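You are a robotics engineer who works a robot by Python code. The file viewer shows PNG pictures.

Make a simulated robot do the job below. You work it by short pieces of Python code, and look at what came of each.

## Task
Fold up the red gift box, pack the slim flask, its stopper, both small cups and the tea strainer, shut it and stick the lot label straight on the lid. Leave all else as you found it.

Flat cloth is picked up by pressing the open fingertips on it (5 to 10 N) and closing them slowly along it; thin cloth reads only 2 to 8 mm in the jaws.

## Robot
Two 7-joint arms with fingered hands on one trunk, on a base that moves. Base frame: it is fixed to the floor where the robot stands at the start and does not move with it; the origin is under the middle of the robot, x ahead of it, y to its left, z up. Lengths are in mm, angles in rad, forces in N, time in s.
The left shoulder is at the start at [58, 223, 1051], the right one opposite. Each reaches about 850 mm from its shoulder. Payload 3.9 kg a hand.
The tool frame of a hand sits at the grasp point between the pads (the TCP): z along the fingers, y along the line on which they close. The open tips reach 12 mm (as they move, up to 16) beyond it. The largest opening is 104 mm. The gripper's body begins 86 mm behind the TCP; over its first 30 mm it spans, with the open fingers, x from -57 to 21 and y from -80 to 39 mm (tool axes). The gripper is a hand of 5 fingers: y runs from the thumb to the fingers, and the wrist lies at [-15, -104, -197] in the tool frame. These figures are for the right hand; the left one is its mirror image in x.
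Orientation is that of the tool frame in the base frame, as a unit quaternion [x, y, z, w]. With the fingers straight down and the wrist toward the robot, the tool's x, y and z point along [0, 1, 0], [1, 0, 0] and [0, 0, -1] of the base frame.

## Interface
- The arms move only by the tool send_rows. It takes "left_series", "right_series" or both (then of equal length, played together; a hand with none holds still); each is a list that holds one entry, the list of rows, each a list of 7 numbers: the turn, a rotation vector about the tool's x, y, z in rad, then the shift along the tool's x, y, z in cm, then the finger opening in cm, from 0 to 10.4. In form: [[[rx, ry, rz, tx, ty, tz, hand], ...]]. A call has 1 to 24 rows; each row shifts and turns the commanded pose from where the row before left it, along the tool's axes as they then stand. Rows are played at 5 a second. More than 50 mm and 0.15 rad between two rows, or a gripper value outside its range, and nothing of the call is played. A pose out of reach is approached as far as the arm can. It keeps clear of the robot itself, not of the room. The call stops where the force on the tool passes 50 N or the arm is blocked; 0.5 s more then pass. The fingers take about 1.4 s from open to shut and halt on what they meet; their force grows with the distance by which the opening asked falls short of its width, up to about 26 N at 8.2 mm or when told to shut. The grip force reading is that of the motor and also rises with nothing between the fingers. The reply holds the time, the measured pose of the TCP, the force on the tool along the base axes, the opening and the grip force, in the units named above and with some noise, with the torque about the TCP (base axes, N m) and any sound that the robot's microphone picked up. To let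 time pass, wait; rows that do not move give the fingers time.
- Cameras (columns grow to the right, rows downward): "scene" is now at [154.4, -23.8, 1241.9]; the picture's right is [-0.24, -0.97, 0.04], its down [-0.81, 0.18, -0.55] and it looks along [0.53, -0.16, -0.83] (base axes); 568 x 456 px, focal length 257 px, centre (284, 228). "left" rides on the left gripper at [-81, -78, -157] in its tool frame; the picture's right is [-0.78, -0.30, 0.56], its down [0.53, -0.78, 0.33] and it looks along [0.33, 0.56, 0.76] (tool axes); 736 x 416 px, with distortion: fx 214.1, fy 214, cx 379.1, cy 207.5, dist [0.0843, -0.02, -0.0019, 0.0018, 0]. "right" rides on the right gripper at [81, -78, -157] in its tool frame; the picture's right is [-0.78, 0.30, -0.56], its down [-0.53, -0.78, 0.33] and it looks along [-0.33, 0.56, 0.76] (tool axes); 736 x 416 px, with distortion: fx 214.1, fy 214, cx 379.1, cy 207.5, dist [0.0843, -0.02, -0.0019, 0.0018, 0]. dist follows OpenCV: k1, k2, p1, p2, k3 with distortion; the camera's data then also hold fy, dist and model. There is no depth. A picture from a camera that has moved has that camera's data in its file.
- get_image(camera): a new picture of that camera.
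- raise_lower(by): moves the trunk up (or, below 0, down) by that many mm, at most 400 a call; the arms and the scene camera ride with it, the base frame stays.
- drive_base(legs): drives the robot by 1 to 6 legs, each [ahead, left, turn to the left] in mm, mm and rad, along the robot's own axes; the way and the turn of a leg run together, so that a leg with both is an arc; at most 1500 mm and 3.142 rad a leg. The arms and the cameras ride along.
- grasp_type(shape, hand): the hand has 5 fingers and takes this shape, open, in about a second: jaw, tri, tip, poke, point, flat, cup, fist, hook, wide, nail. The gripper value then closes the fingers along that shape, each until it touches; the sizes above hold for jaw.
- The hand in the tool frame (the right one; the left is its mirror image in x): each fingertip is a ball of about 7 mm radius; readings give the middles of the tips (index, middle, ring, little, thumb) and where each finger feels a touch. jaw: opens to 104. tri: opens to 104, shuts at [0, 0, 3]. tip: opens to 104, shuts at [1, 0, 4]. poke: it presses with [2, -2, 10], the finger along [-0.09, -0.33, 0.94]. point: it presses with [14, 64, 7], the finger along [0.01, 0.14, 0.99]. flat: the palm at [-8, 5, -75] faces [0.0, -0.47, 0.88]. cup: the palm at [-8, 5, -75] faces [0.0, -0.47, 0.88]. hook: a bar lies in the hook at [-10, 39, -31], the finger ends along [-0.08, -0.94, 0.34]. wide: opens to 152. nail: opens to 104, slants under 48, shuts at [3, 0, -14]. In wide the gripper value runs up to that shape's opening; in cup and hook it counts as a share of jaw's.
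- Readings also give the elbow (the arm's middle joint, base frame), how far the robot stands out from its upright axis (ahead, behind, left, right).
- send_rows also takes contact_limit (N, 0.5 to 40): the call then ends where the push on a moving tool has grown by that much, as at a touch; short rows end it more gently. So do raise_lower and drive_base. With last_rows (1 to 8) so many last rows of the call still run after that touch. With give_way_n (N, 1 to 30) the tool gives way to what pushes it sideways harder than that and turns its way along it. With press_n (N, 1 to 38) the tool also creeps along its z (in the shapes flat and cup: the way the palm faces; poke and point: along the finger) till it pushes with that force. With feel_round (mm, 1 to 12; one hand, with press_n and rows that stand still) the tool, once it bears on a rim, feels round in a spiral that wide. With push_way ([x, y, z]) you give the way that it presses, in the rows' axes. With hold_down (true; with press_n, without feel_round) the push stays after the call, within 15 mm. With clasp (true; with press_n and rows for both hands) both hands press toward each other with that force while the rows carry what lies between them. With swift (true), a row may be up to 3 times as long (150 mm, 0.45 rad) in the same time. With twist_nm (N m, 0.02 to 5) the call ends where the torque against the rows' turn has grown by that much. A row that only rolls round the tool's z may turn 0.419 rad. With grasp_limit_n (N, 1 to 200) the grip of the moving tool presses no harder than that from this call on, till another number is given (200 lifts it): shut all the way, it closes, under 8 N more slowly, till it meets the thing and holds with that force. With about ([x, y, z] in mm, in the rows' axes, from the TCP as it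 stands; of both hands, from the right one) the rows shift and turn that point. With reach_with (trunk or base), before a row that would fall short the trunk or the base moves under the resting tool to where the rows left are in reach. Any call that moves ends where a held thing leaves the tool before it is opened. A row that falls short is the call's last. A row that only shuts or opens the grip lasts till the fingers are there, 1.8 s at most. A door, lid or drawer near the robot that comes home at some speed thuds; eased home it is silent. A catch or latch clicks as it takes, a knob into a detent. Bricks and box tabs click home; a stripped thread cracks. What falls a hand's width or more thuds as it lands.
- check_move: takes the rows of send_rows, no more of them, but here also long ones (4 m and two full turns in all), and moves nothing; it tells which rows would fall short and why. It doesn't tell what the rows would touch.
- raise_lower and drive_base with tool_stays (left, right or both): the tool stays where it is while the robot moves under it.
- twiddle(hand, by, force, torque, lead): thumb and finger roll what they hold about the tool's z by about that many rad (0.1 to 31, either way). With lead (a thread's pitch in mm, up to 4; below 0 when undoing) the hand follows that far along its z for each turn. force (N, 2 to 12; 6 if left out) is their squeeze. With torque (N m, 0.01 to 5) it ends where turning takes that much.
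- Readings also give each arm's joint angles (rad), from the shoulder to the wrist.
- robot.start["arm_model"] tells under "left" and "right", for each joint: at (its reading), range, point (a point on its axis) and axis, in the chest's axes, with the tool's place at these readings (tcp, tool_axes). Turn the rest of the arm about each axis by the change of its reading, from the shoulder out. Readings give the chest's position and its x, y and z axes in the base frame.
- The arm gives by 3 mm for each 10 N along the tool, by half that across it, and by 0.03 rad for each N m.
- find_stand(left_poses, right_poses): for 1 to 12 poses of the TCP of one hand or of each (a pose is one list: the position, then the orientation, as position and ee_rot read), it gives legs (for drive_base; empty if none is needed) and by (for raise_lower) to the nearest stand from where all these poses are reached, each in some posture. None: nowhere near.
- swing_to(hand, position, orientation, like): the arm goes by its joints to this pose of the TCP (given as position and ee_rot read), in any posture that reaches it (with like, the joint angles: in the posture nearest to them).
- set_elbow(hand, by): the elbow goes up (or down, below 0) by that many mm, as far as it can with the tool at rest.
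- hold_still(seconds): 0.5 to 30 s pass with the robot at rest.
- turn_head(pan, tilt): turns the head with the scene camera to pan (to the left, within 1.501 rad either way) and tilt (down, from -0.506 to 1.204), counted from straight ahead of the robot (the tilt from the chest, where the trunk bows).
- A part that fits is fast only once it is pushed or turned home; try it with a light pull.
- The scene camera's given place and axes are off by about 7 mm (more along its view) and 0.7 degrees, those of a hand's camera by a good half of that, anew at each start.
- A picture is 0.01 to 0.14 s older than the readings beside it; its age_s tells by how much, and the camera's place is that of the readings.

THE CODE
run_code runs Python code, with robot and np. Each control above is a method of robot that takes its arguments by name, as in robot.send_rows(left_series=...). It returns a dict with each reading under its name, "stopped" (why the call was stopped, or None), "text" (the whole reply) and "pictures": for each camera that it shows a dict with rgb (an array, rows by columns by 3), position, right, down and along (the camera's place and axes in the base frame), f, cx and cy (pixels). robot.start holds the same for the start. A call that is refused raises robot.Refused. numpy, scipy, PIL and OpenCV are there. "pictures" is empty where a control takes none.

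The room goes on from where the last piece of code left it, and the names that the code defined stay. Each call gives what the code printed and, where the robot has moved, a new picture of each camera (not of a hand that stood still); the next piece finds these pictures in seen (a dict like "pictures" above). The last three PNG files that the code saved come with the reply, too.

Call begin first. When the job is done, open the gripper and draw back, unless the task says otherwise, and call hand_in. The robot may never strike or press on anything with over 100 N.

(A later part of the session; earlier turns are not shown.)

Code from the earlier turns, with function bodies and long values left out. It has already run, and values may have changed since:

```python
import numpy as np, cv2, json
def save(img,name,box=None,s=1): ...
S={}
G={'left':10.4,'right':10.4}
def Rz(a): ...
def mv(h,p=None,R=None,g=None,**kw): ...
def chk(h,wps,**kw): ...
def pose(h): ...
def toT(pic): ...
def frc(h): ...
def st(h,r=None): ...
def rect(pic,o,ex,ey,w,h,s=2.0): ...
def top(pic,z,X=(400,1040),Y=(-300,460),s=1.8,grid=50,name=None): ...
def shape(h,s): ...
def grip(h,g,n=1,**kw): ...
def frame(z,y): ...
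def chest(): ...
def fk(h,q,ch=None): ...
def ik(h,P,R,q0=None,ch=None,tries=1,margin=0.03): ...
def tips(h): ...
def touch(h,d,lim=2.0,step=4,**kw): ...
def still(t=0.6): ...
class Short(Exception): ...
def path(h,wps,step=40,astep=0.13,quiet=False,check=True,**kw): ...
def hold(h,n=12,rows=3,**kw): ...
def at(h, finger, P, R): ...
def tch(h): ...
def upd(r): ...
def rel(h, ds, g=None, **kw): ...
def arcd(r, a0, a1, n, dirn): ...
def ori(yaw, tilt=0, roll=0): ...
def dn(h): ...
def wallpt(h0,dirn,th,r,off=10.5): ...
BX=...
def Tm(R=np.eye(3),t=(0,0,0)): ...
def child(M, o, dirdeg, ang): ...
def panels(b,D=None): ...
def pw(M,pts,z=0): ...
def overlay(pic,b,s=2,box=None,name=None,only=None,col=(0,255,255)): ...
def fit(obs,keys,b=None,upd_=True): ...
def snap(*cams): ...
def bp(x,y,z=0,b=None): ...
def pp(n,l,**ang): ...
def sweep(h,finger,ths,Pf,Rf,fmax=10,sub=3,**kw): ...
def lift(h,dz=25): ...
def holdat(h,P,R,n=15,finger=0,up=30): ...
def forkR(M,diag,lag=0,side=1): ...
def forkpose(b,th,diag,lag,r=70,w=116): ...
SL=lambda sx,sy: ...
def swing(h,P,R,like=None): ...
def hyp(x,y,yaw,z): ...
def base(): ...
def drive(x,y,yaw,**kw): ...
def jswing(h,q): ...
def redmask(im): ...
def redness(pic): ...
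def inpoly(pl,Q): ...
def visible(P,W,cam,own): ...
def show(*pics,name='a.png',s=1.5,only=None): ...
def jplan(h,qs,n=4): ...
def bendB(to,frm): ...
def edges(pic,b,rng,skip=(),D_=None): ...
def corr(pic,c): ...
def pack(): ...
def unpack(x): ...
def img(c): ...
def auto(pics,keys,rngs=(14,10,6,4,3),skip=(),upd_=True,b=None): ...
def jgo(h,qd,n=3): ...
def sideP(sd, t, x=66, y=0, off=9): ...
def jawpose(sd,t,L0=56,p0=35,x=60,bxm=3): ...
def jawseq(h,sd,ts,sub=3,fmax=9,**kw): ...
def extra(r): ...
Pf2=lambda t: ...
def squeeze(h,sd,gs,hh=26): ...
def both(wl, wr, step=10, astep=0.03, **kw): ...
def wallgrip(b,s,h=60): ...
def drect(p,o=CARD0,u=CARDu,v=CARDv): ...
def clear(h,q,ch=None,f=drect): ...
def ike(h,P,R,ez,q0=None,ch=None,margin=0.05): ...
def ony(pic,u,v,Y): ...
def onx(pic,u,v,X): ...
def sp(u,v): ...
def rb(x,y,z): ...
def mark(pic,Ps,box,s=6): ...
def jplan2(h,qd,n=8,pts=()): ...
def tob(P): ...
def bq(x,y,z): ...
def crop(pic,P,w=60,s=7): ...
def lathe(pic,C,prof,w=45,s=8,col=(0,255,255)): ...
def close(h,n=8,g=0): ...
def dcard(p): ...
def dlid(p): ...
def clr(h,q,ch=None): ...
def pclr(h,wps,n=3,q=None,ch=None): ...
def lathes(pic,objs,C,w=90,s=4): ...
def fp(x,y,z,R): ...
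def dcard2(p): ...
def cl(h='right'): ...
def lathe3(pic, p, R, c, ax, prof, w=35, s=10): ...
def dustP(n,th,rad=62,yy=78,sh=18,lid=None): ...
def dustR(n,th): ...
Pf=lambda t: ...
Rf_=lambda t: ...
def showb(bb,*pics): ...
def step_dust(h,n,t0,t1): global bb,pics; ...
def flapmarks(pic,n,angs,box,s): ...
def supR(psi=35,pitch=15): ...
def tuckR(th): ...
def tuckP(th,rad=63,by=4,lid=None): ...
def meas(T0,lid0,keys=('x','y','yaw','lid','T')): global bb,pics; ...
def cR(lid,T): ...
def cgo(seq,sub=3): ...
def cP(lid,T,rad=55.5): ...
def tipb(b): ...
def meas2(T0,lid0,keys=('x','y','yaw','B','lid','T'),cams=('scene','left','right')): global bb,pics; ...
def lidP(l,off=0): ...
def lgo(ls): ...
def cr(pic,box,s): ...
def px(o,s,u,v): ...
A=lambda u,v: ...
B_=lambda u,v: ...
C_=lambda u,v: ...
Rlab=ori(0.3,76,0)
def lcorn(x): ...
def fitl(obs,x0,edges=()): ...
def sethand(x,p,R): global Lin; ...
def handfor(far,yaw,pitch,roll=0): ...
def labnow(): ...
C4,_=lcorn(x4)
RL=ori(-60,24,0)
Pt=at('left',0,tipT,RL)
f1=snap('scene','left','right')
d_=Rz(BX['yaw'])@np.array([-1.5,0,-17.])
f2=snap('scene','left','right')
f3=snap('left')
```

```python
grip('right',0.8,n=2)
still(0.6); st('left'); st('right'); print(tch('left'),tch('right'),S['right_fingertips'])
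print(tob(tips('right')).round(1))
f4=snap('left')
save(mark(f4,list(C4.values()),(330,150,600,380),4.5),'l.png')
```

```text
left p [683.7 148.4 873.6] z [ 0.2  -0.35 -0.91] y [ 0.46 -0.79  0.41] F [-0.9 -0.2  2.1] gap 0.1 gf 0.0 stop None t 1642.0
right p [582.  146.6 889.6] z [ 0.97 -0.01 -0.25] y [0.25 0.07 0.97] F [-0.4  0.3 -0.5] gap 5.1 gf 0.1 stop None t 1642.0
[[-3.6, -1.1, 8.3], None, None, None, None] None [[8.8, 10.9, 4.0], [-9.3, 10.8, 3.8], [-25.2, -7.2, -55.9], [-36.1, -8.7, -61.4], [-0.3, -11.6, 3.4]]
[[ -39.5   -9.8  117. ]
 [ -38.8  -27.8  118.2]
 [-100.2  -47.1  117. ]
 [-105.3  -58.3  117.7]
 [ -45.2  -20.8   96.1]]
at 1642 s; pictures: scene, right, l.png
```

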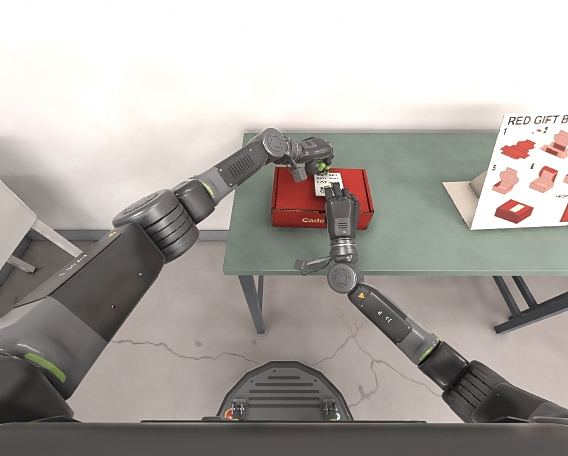

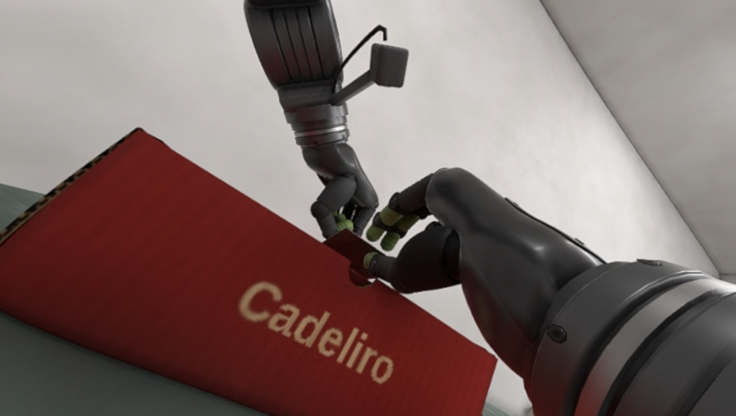

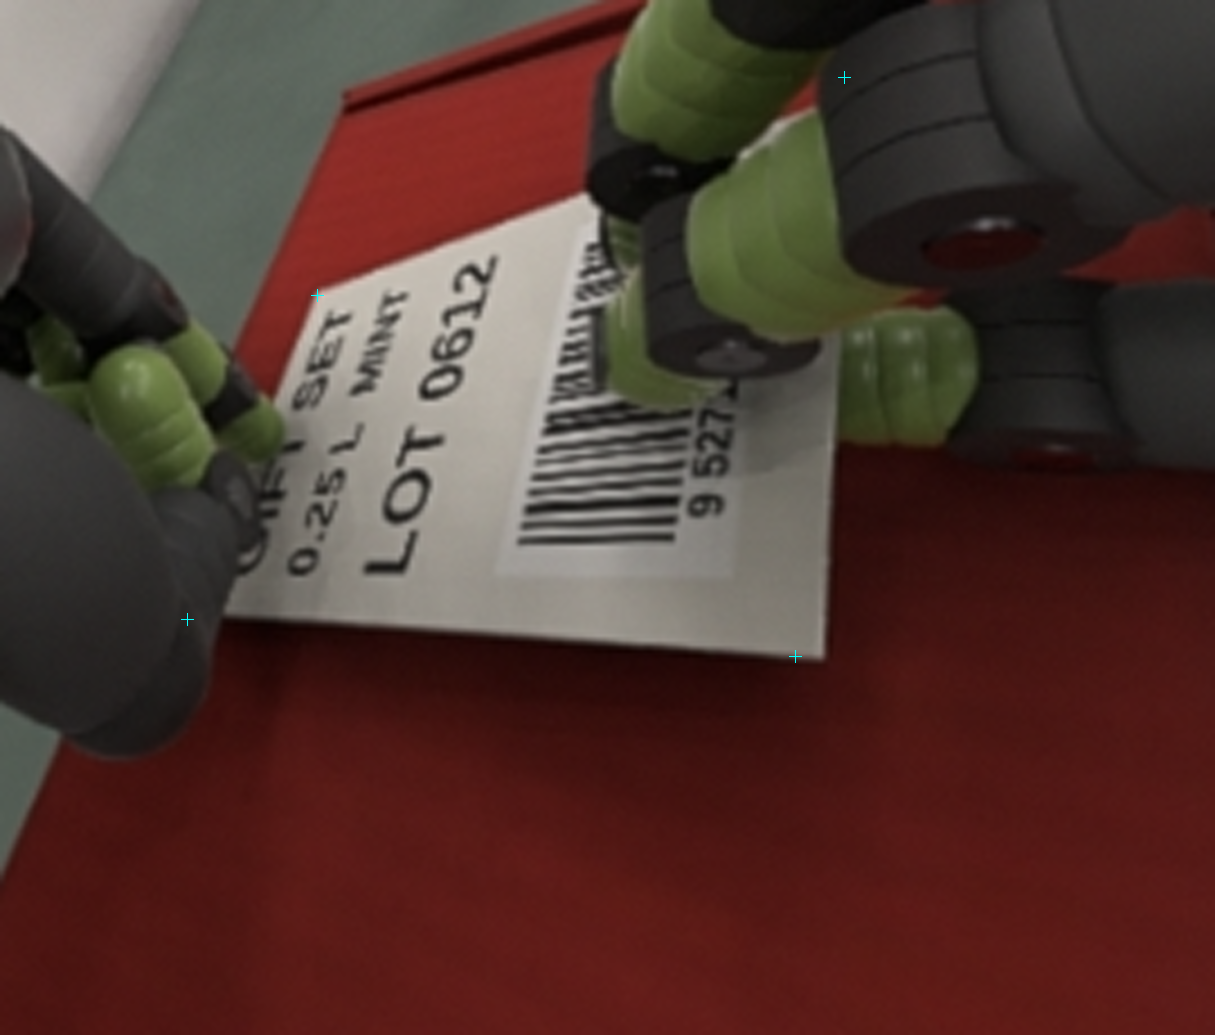

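```python
u_=Rz(BX['yaw'])@np.array([-1.5,0,0])
r=rel('right',[u_]*14)
print(r['text'][:0]); still(0.8); st('left'); st('right'); print(tch('left'),tch('right'))
for l in r['text'].split('\n'):
    if any(s in l.lower() for s in('sound','click','thud','heard')): print(l)
print(tob(tips('right')).round(1))
f5=snap('left')
Cf=[bp(61,18.5,80.5),bp(61,-58,80.5),bp(-53,18.5,78),bp(-53,-58,78)]
save(mark(f5,Cf,(330,150,600,380),4.5),'l.png')
```

```text
left p [683.3 147.4 871.5] z [ 0.2  -0.36 -0.91] y [ 0.46 -0.79  0.41] F [ 0.3 -0.7  2.7] gap 0.1 gf 0.0 stop None t 1646.1
right p [560.8 147.9 887.8] z [ 0.97 -0.01 -0.25] y [0.25 0.07 0.97] F [-0.4  0.   0. ] gap 8.4 gf 0.0 stop None t 1646.1
[[-1.4, 1.5, 8.8], None, None, None, None] None
[[ -60.7   -9.4  115.2]
 [ -60.   -27.5  116.4]
 [-121.5  -46.6  115. ]
 [-126.6  -57.7  115.7]
 [ -67.   -20.9   93.5]]
at 1646 s; pictures: scene, right, l.png
```

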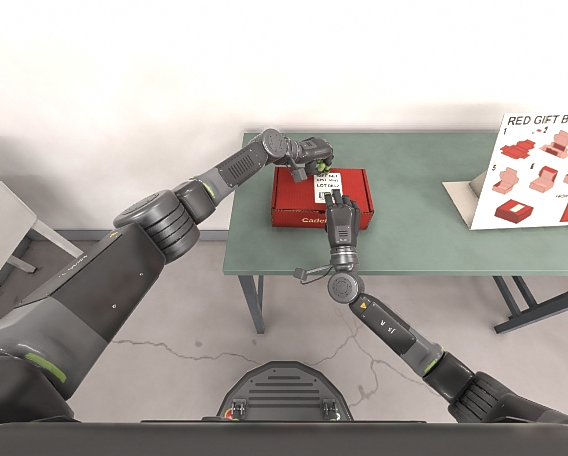

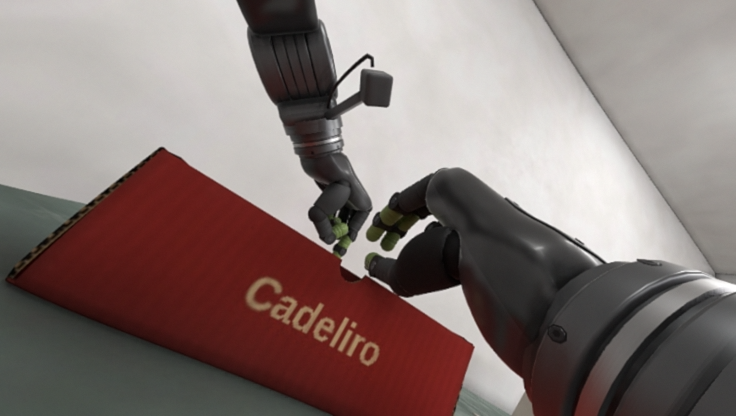

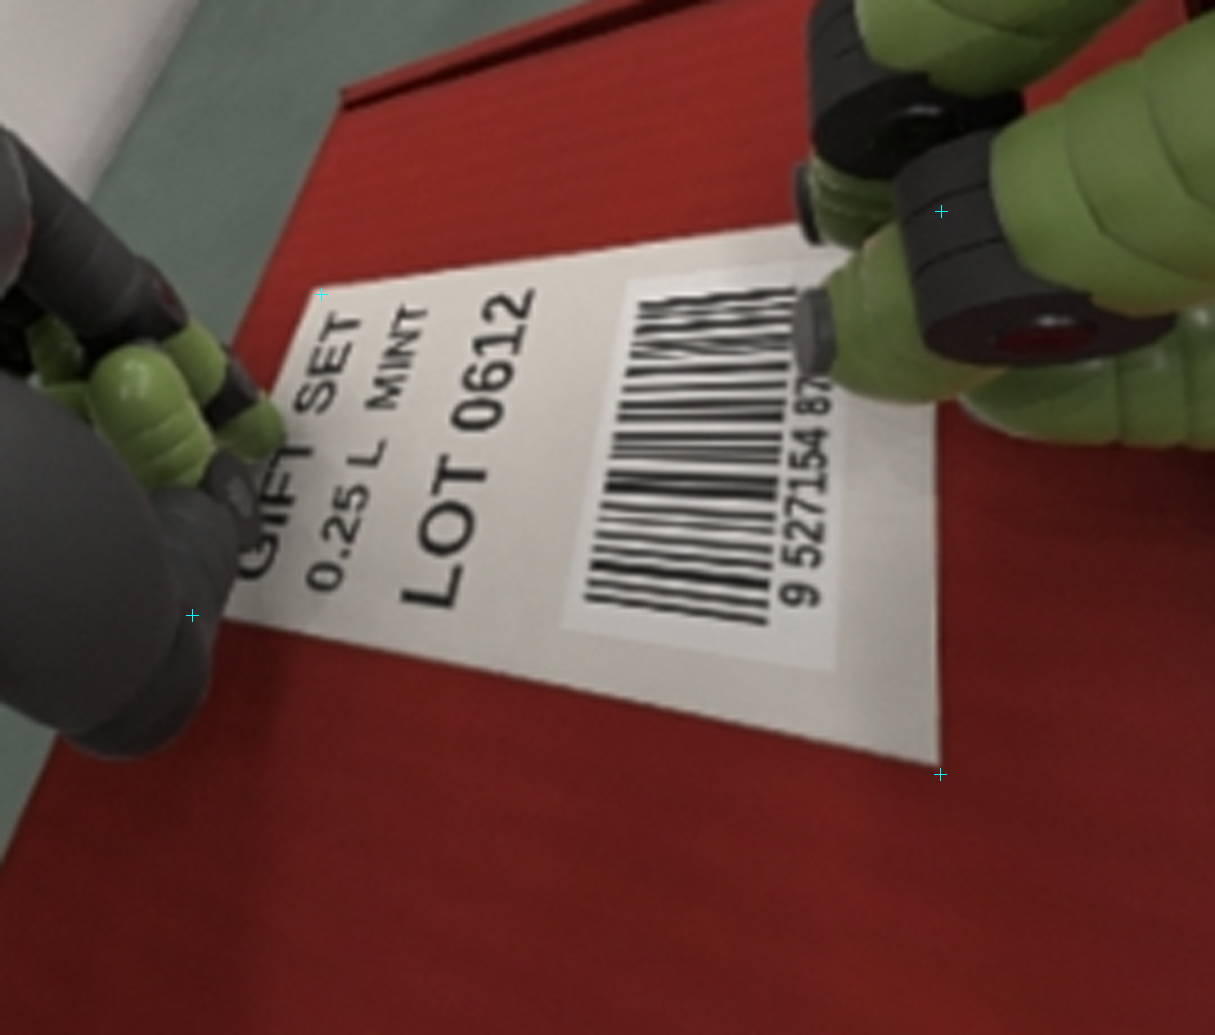

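```python
p,R=pose('right')
path('right',[(p+[-25,-3,8],R),(p+[-55,-40,20],R),(np.array([470,20,980.]),Rlab)],step=15)
st('left')
hold('left',6,rows=6,push_way=dn('left'))
still(1.0); st('left'); print(tob(tips('left')[0]).round(1), extra(S) if 0 else '')
p,R=pose('left')
path('left',[(p+[0,0,20],RL)],step=4)
g1=snap('scene','left')
save(mark(g1[1],Cf,(330,150,630,400),4),'l.png')
```

```text
> left_touch: [[-1.8, 0.9, 8.6], -, -, -, -]
right p [470.1  18.2 981.2] z [ 0.97  0.01 -0.25] y [0.25 0.   0.97] F [-0.   0.8  0.3] gap 8.4 gf 0.1 stop None t 1649.5
left p [682.8 147.5 871.5] z [ 0.2  -0.35 -0.91] y [ 0.46 -0.79  0.4 ] F [0.2 0.1 2.9] gap 0.1 gf 0.1 stop None t 1649.5
left p [682.8 147.3 871.2] z [ 0.2  -0.35 -0.91] y [ 0.46 -0.79  0.41] F [0.  0.5 6.6] gap 0.1 gf 0.0 stop None t 1650.9
left p [683.  147.5 871.1] z [ 0.2  -0.35 -0.91] y [ 0.46 -0.79  0.41] F [0.  1.7 5.6] gap 0.1 gf 0.1 stop None t 1651.9
[ 56.1 -19.   87.6] 
left p [682.8 146.2 887.9] z [ 0.2  -0.35 -0.91] y [ 0.46 -0.79  0.4 ] F [0.3 1.  1.1] gap 0.1 gf 0.0 stop None t 1653.3
at 1653 s; pictures: scene, right, left, l.png
```

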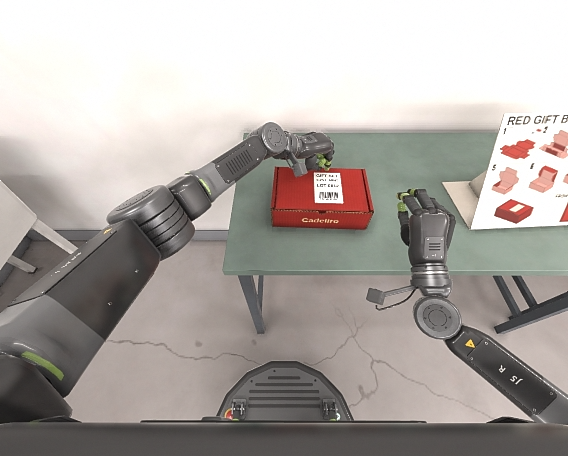

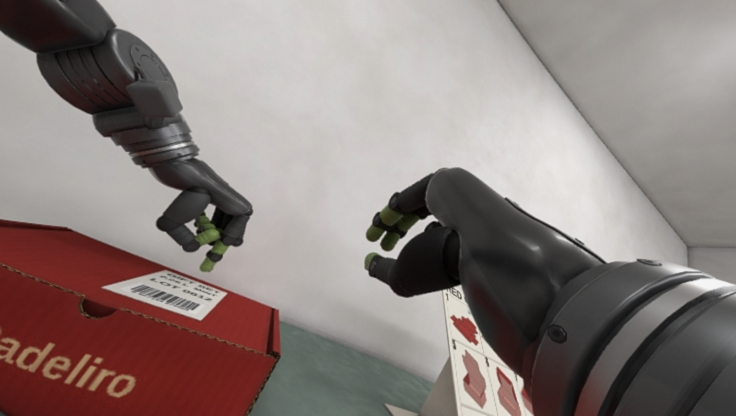

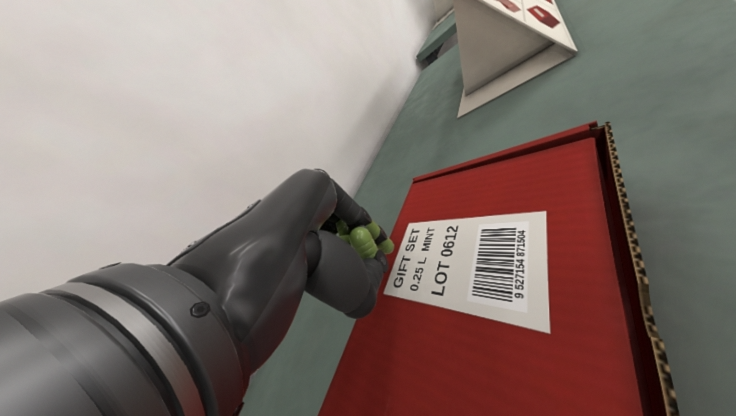

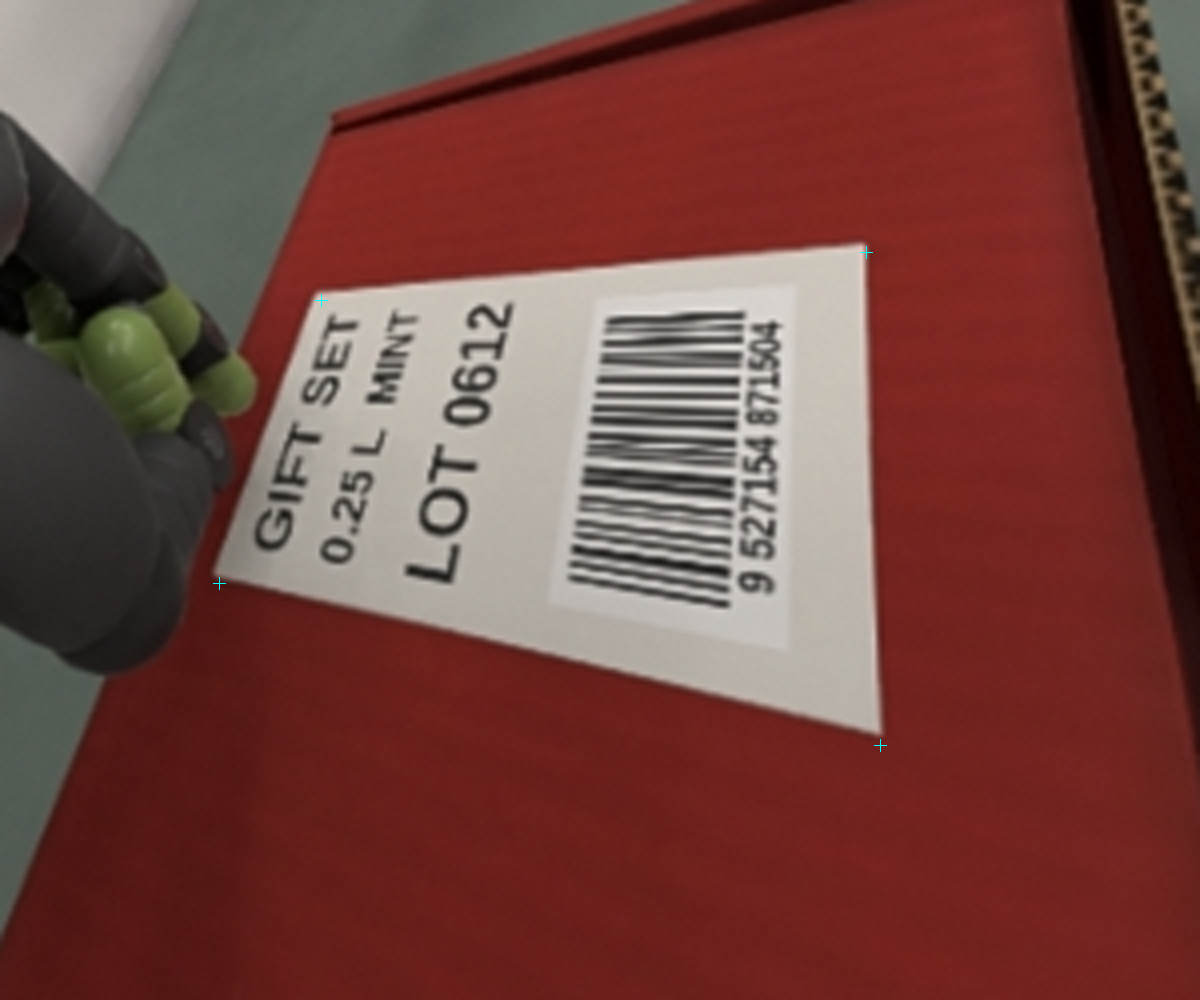

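```python
def dab(bx,by,n=7,t=0.7):
    h0=80.5-(61-bx)*2.5/114
    P0=at('left',0,bp(bx,by,h0+7+7),RL)
    path('left',[(P0,RL)],step=15,quiet=True)
    path('left',[(P0+[0,0,-5],RL)],step=2.5,quiet=True)
    r=upd(robot.send_rows(left_series=[[[0,0,0,0,0,0,G['left']]]*9],press_n=n,push_way=dn('left')))
    for l in r['text'].split('\n'):
        if any(s in l.lower() for s in('sound','click','thud','heard','crack')): print('  >',l)
    print((bx,by),'tip',tob(tips('left')[0]).round(1),'F',frc('left').round(1),r['stopped'],S['time_s'])
    p,R=pose('left')
    path('left',[(p+[0,0,12],RL)],step=6,quiet=True)
dab(4,-19.5)
g2=snap('scene','left','right')
save(mark(g2[1],Cf,(300,100,700,416),3),'l.png')
```

```text
(4, -19.5) tip [  4.1 -18.5  86.9] F [ 1.  -0.2  6.9] None 1658.1
at 1659 s; pictures: scene, left, l.png
```

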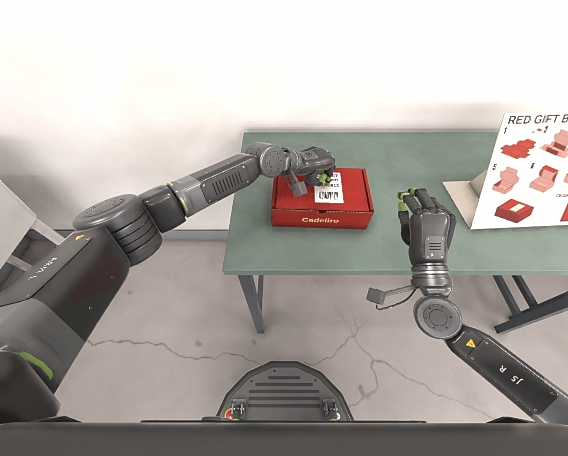

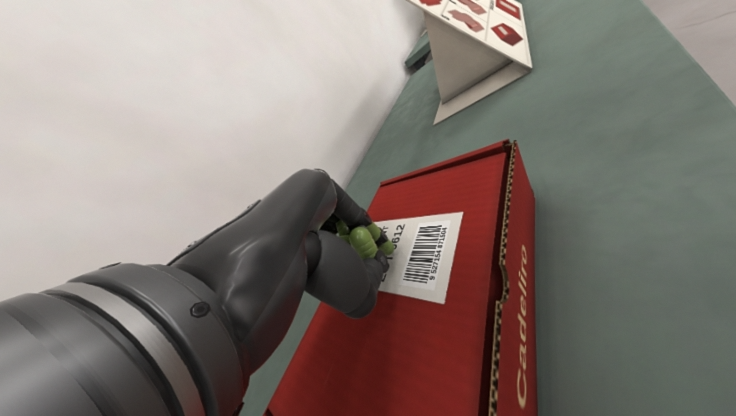

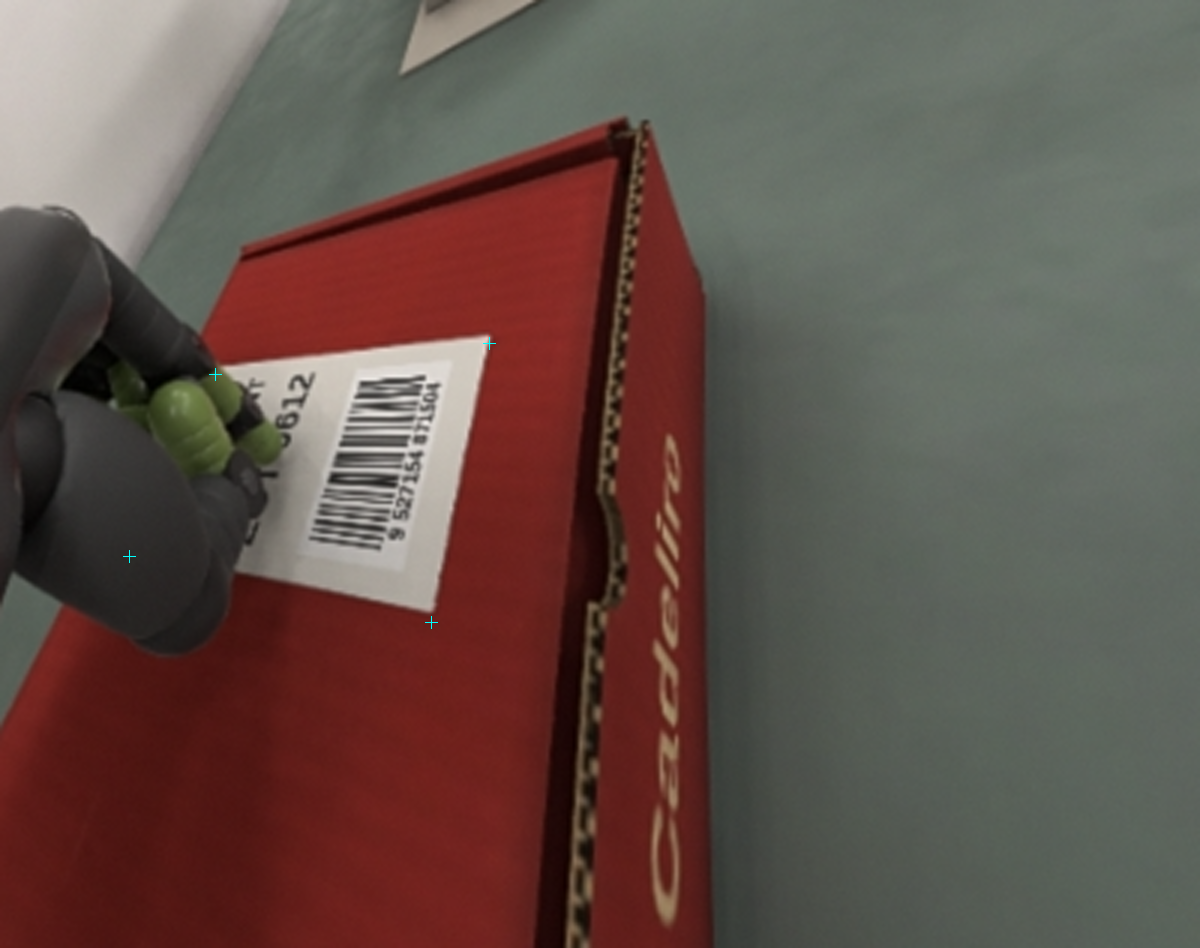

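```python
pts=[(-11,-19.5),(-42,-19.5),(-42,-47),(-11,-47),(19,-47),(50,-47),(50,-19.5),(27,-19.5),(50,8),(19,8),(-11,8),(-42,8)]
for q in pts:
    try: dab(*q,n=8)
    except Short as ex: print(q,'short',ex)
g3=snap('scene','left','right')
save(mark(g3[1],Cf,(300,100,700,416),3),'l.png')
```

```text
(-11, -19.5) tip [ -9.7 -21.4  87.7] F [-1.7  3.4  9. ] None 1662.9
(-42, -19.5) tip [-42.1 -19.3  85.7] F [-0.6  1.8  8.4] None 1667.9
   > left_touch: [[-3.1, -2.3, 8.4], -, -, -, -]
(-42, -47) tip [-43.3 -46.3  85.4] F [-0.3  1.8  7.9] None 1672.7
(-11, -47) tip [-12.5 -44.   87.1] F [-1.   2.3  8.1] None 1679.2
   > left_touch: [[-1.5, -1.7, 9.9], -, -, -, -]
(19, -47) tip [ 19.6 -46.6  87.4] F [0.2 2.4 7.8] None 1684.0
   > left_touch: [[-2.1, -1.3, 8.9], -, -, -, -]
(50, -47) tip [ 49.  -47.4  88.2] F [ 0.6 -0.1  7.5] None 1688.4
(50, -19.5) tip [ 46.4 -18.7  87.7] F [-1.   1.4  8.4] None 1692.7
(27, -19.5) tip [ 27.  -20.2  87.2] F [-0.8  1.7 10. ] None 1697.8
(50, 8) tip [49.4  8.3 87.6] F [-0.6  2.   8.4] None 1702.9
   > left_touch: [[-1.5, -1.8, 8.8], -, -, -, -]
(19, 8) tip [18.   9.2 87.4] F [-1.6  2.3  6.7] None 1707.8
(-11, 8) tip [-10.6   6.7  84.5] F [-2.1  0.7  8.1] None 1712.3
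(-42, 8) tip [-41.6   6.1  85.4] F [-2.2  1.5  7.3] None 1717.5
at 1718 s; pictures: scene, left, l.png
```

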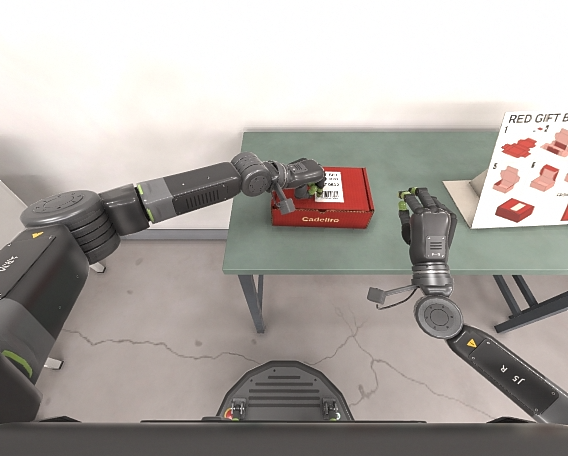

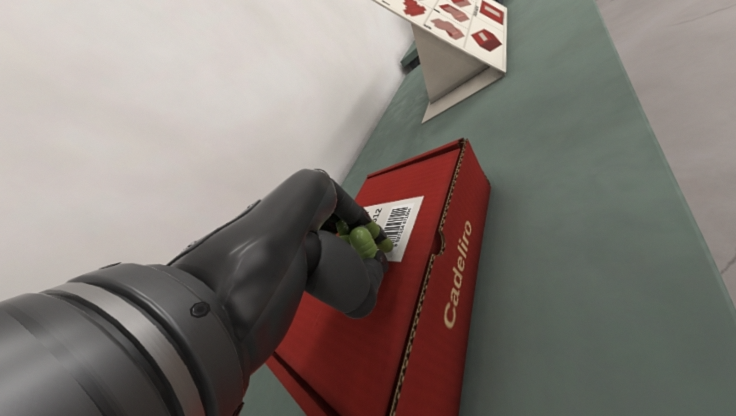

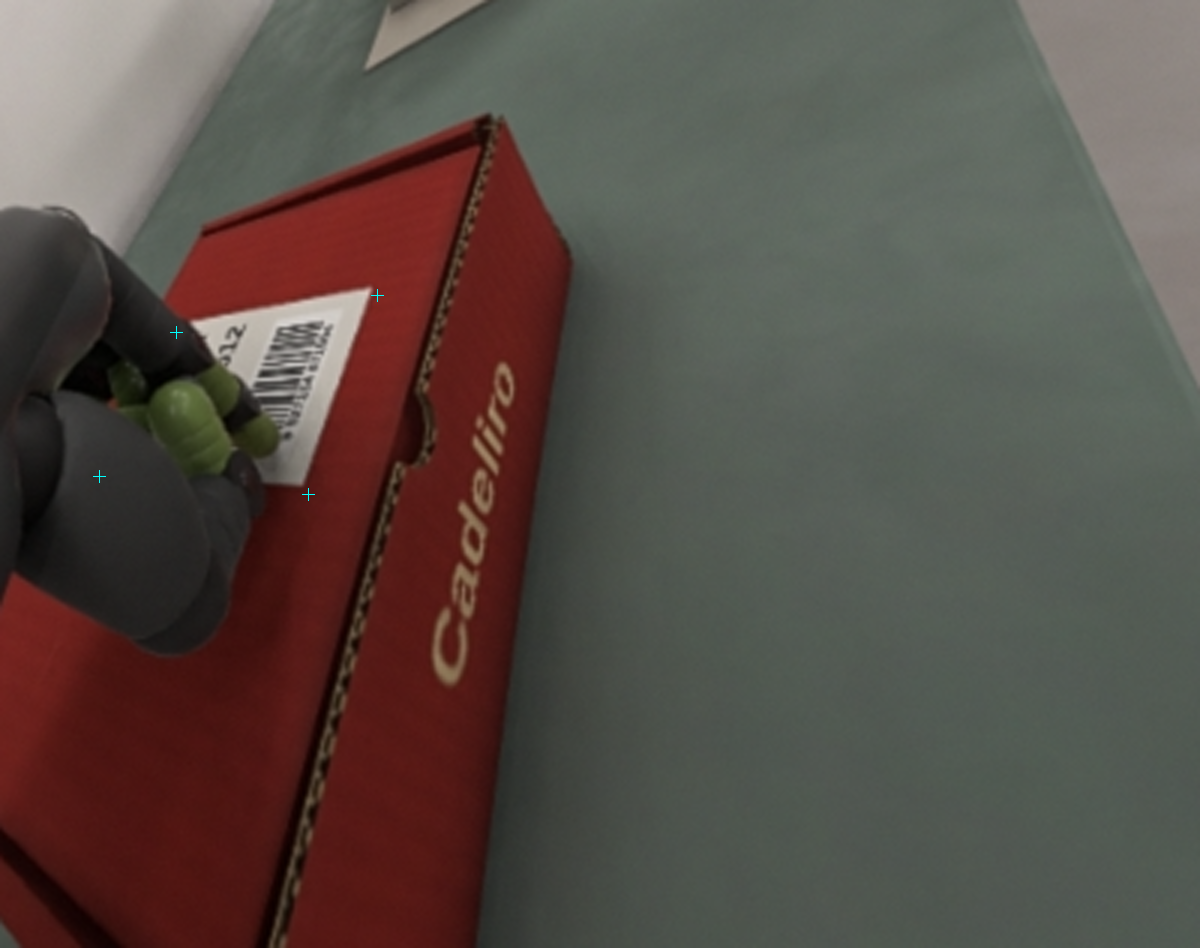

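```python
VP=at('left',0,bp(62,-10,115),RL)
path('left',[(pose('left')[0]+[0,0,12],RL),(VP,RL)],step=20,quiet=True); path('left',[(VP,RL)],step=3,quiet=True); still(0.6)
h1=snap('left')
P0=at('left',0,bp(8,-19.5,94),RL)
path('left',[(P0,RL)],step=15,quiet=True); path('left',[(P0+[0,0,-5],RL)],step=2.5,quiet=True)
r=upd(robot.send_rows(left_series=[[[0,0,0,0,0,0,G['left']]]*6],press_n=2.5,push_way=dn('left')))
print(tob(tips('left')[0]).round(1),frc('left').round(1))
u_=Rz(BX['yaw'])@np.array([-1.0,0,0])
for i in range(2):
    r=rel('left',[u_]*5,press_n=2.5,push_way=dn('left')); print(tob(tips('left')[0]).round(1),frc('left').round(1),r['stopped'])
p,R=pose('left'); path('left',[(p+[0,0,14],RL)],step=5,quiet=True)
path('left',[(VP,RL)],step=20,quiet=True); path('left',[(VP,RL)],step=3,quiet=True); still(0.6)
h2=snap('left')
def lidview(pic,s=4):
    o=bp(110,150,80); ex=Rz(BX['yaw'])@np.array([0,-1.,0]); ey=Rz(BX['yaw'])@np.array([-1.,0,0])
    return rect(pic,o,ex,ey,300,210,s)
save(np.vstack([lidview(h1,3.3),lidview(h2,3.3)]),'l.png')
```

```text
[  9.9 -18.3  86.8] [0.3 0.3 2.5]
[  4.9 -20.9  87.1] [0.9 1.  2.2] None
[  0.8 -21.1  87.1] [-0.6 -0.2  2.2] None
at 1731 s; pictures: scene, left, l.png
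```

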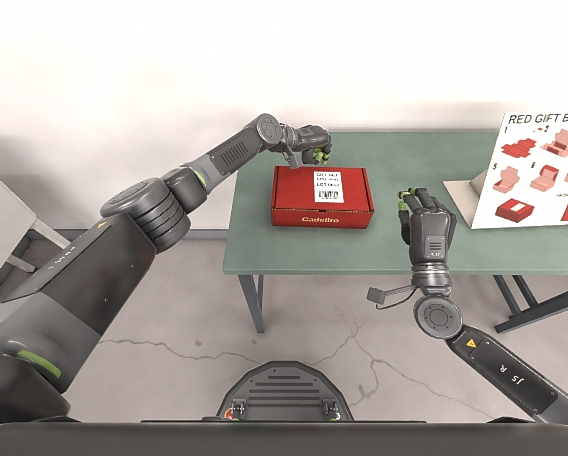

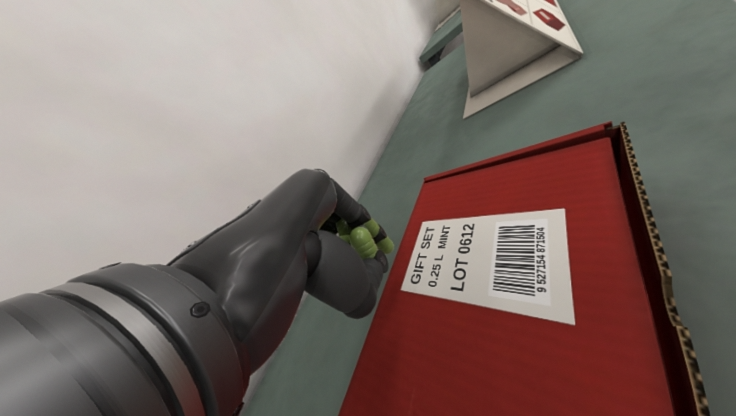

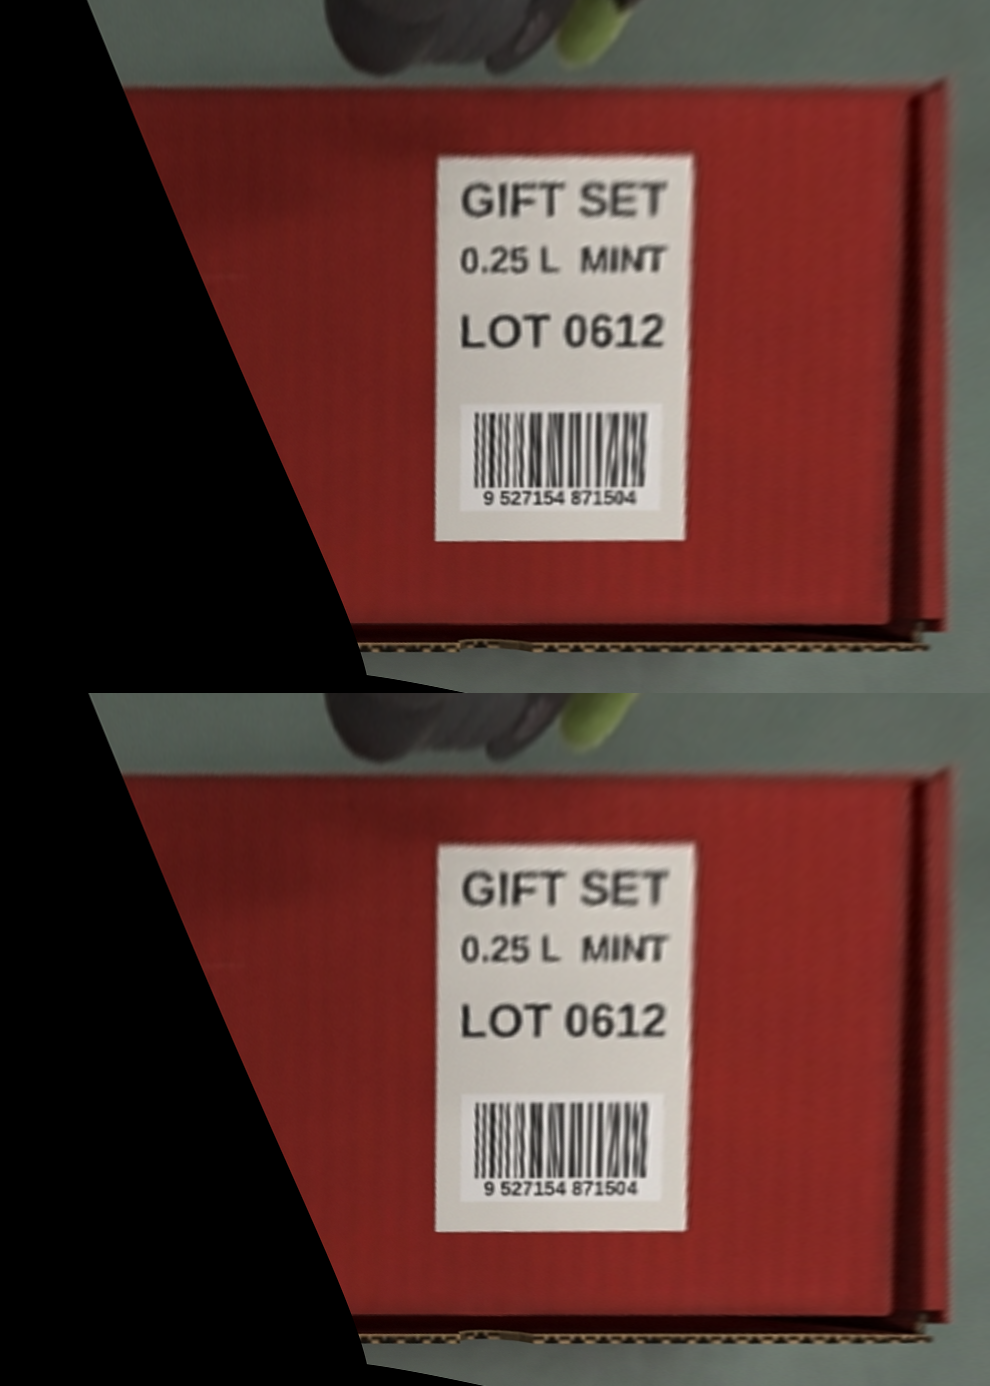

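```python
p,R=pose('left')
path('left',[(p+[-10,20,60],RL),(np.array([520,380,1020.]),ori(-35,22,0)),(np.array([440,430,1030.]),ori(-20,22,0))],step=25)
shape('left','jaw')
path('right',[(np.array([440,-20,1020.]),Rlab)],step=20)
shape('right','jaw')
still(5.0); st('left'); st('right')
z1=snap('scene','left','right')
save(cr(z1[0],(250,145,400,245),7),'s.png')
bb_=auto(z1,['x','y','yaw'],rngs=(6,4,3),upd_=False,skip=('FL','FR','BL','BR','DL','DR','T','L3','R3'))
```

```text
left p [ 438.   431.3 1029.7] z [ 0.35 -0.12 -0.93] y [ 0.87 -0.32  0.37] F [-0.1  0.5 -0.5] gap 0.1 gf 0.1 stop None t 1736.2
right p [ 442.   -20.3 1020.3] z [ 0.97 -0.   -0.24] y [0.24 0.   0.97] F [-0.3  0.5  0.5] gap 8.4 gf 0.0 stop None t 1739.2
left p [ 437.9  431.1 1029.7] z [ 0.35 -0.12 -0.93] y [ 0.87 -0.32  0.37] F [0.6 0.  0.4] gap 102.9 gf 0.0 stop None t 1745.1
right p [ 441.9  -20.1 1020.3] z [ 0.97  0.   -0.24] y [0.24 0.   0.97] F [0.6 0.9 0.5] gap 101.3 gf 0.1 stop None t 1745.1
x=627.2(0.1) y=164.6(0.2) yaw=-2.4(0.1) n 557 med 1.1
at 1745 s; pictures: scene, right, left, s.png
```

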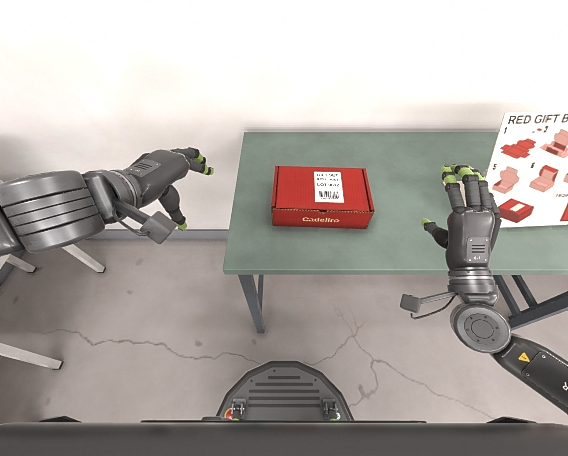

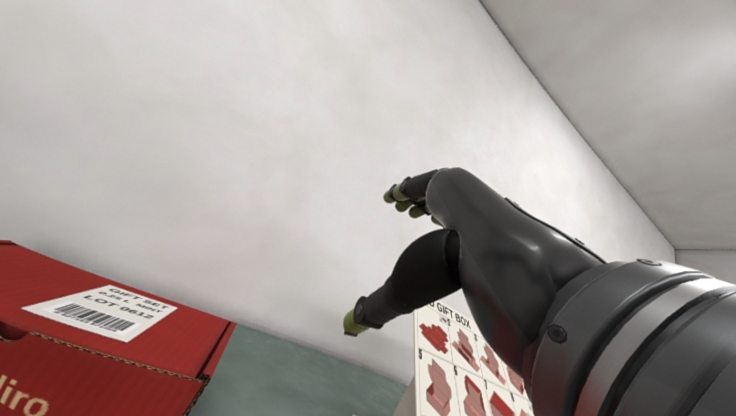

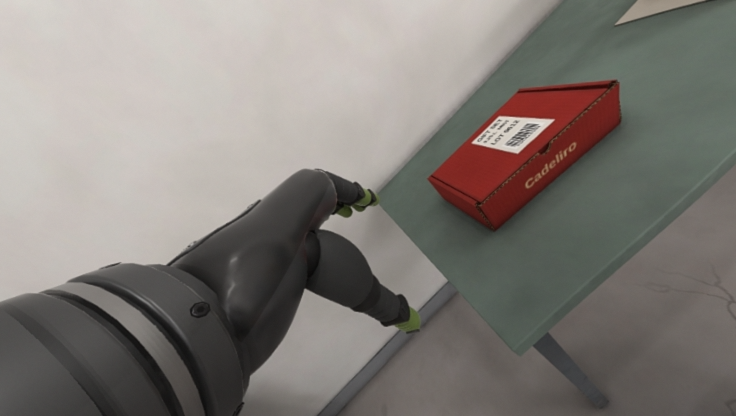

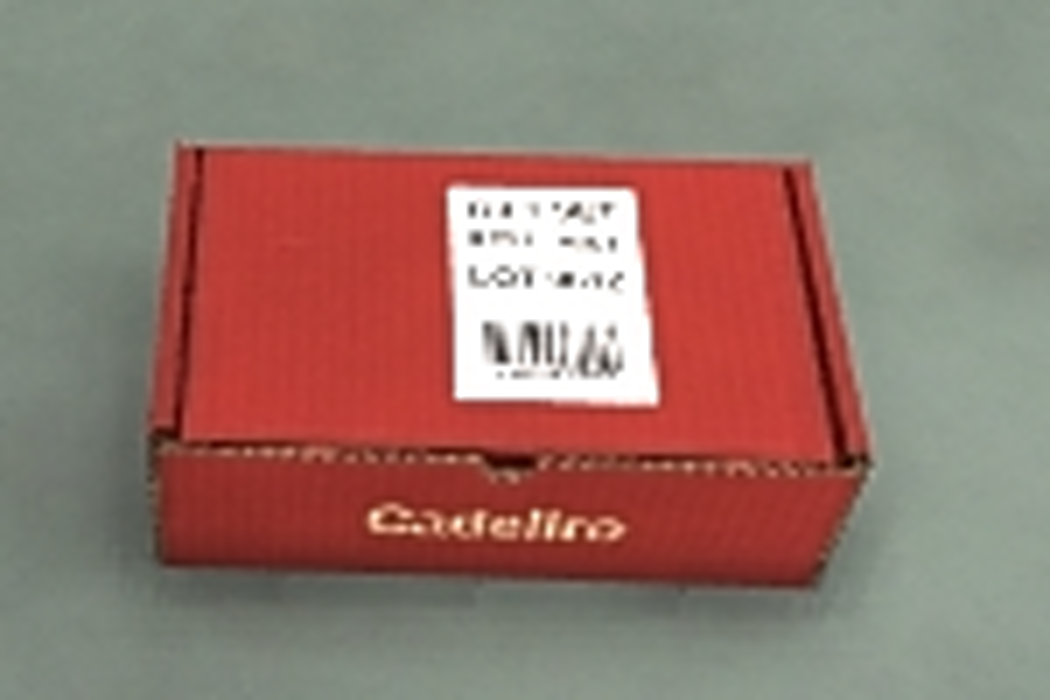

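```python
upd(robot.turn_head(pan=-0.9,tilt=0.8)); z2=snap('scene')
upd(robot.turn_head(pan=0.0,tilt=0.9))
save(z2['rgb'],'s.png',s=2)
```

```text
at 1748 s; pictures: scene, s.png
```

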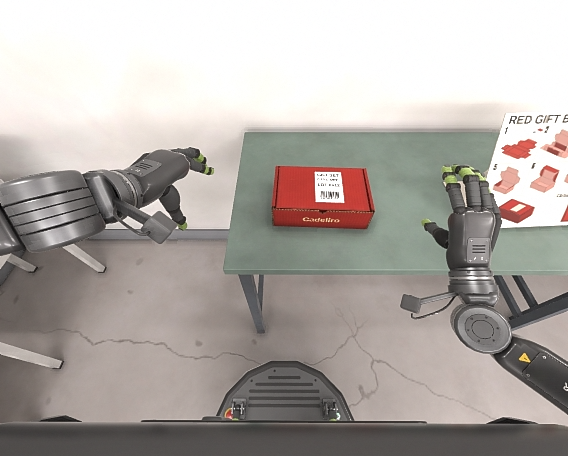

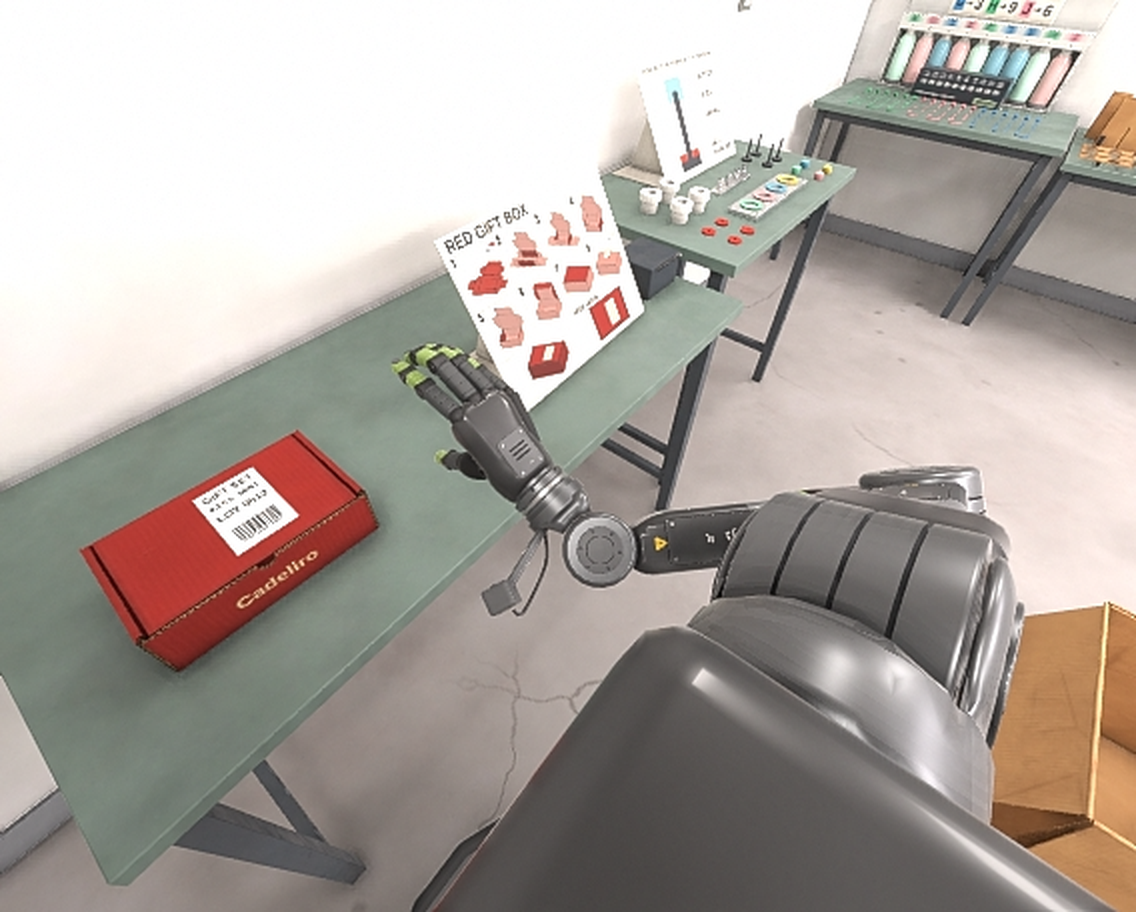

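Request:
hand_in()

```text
Handed in.
```

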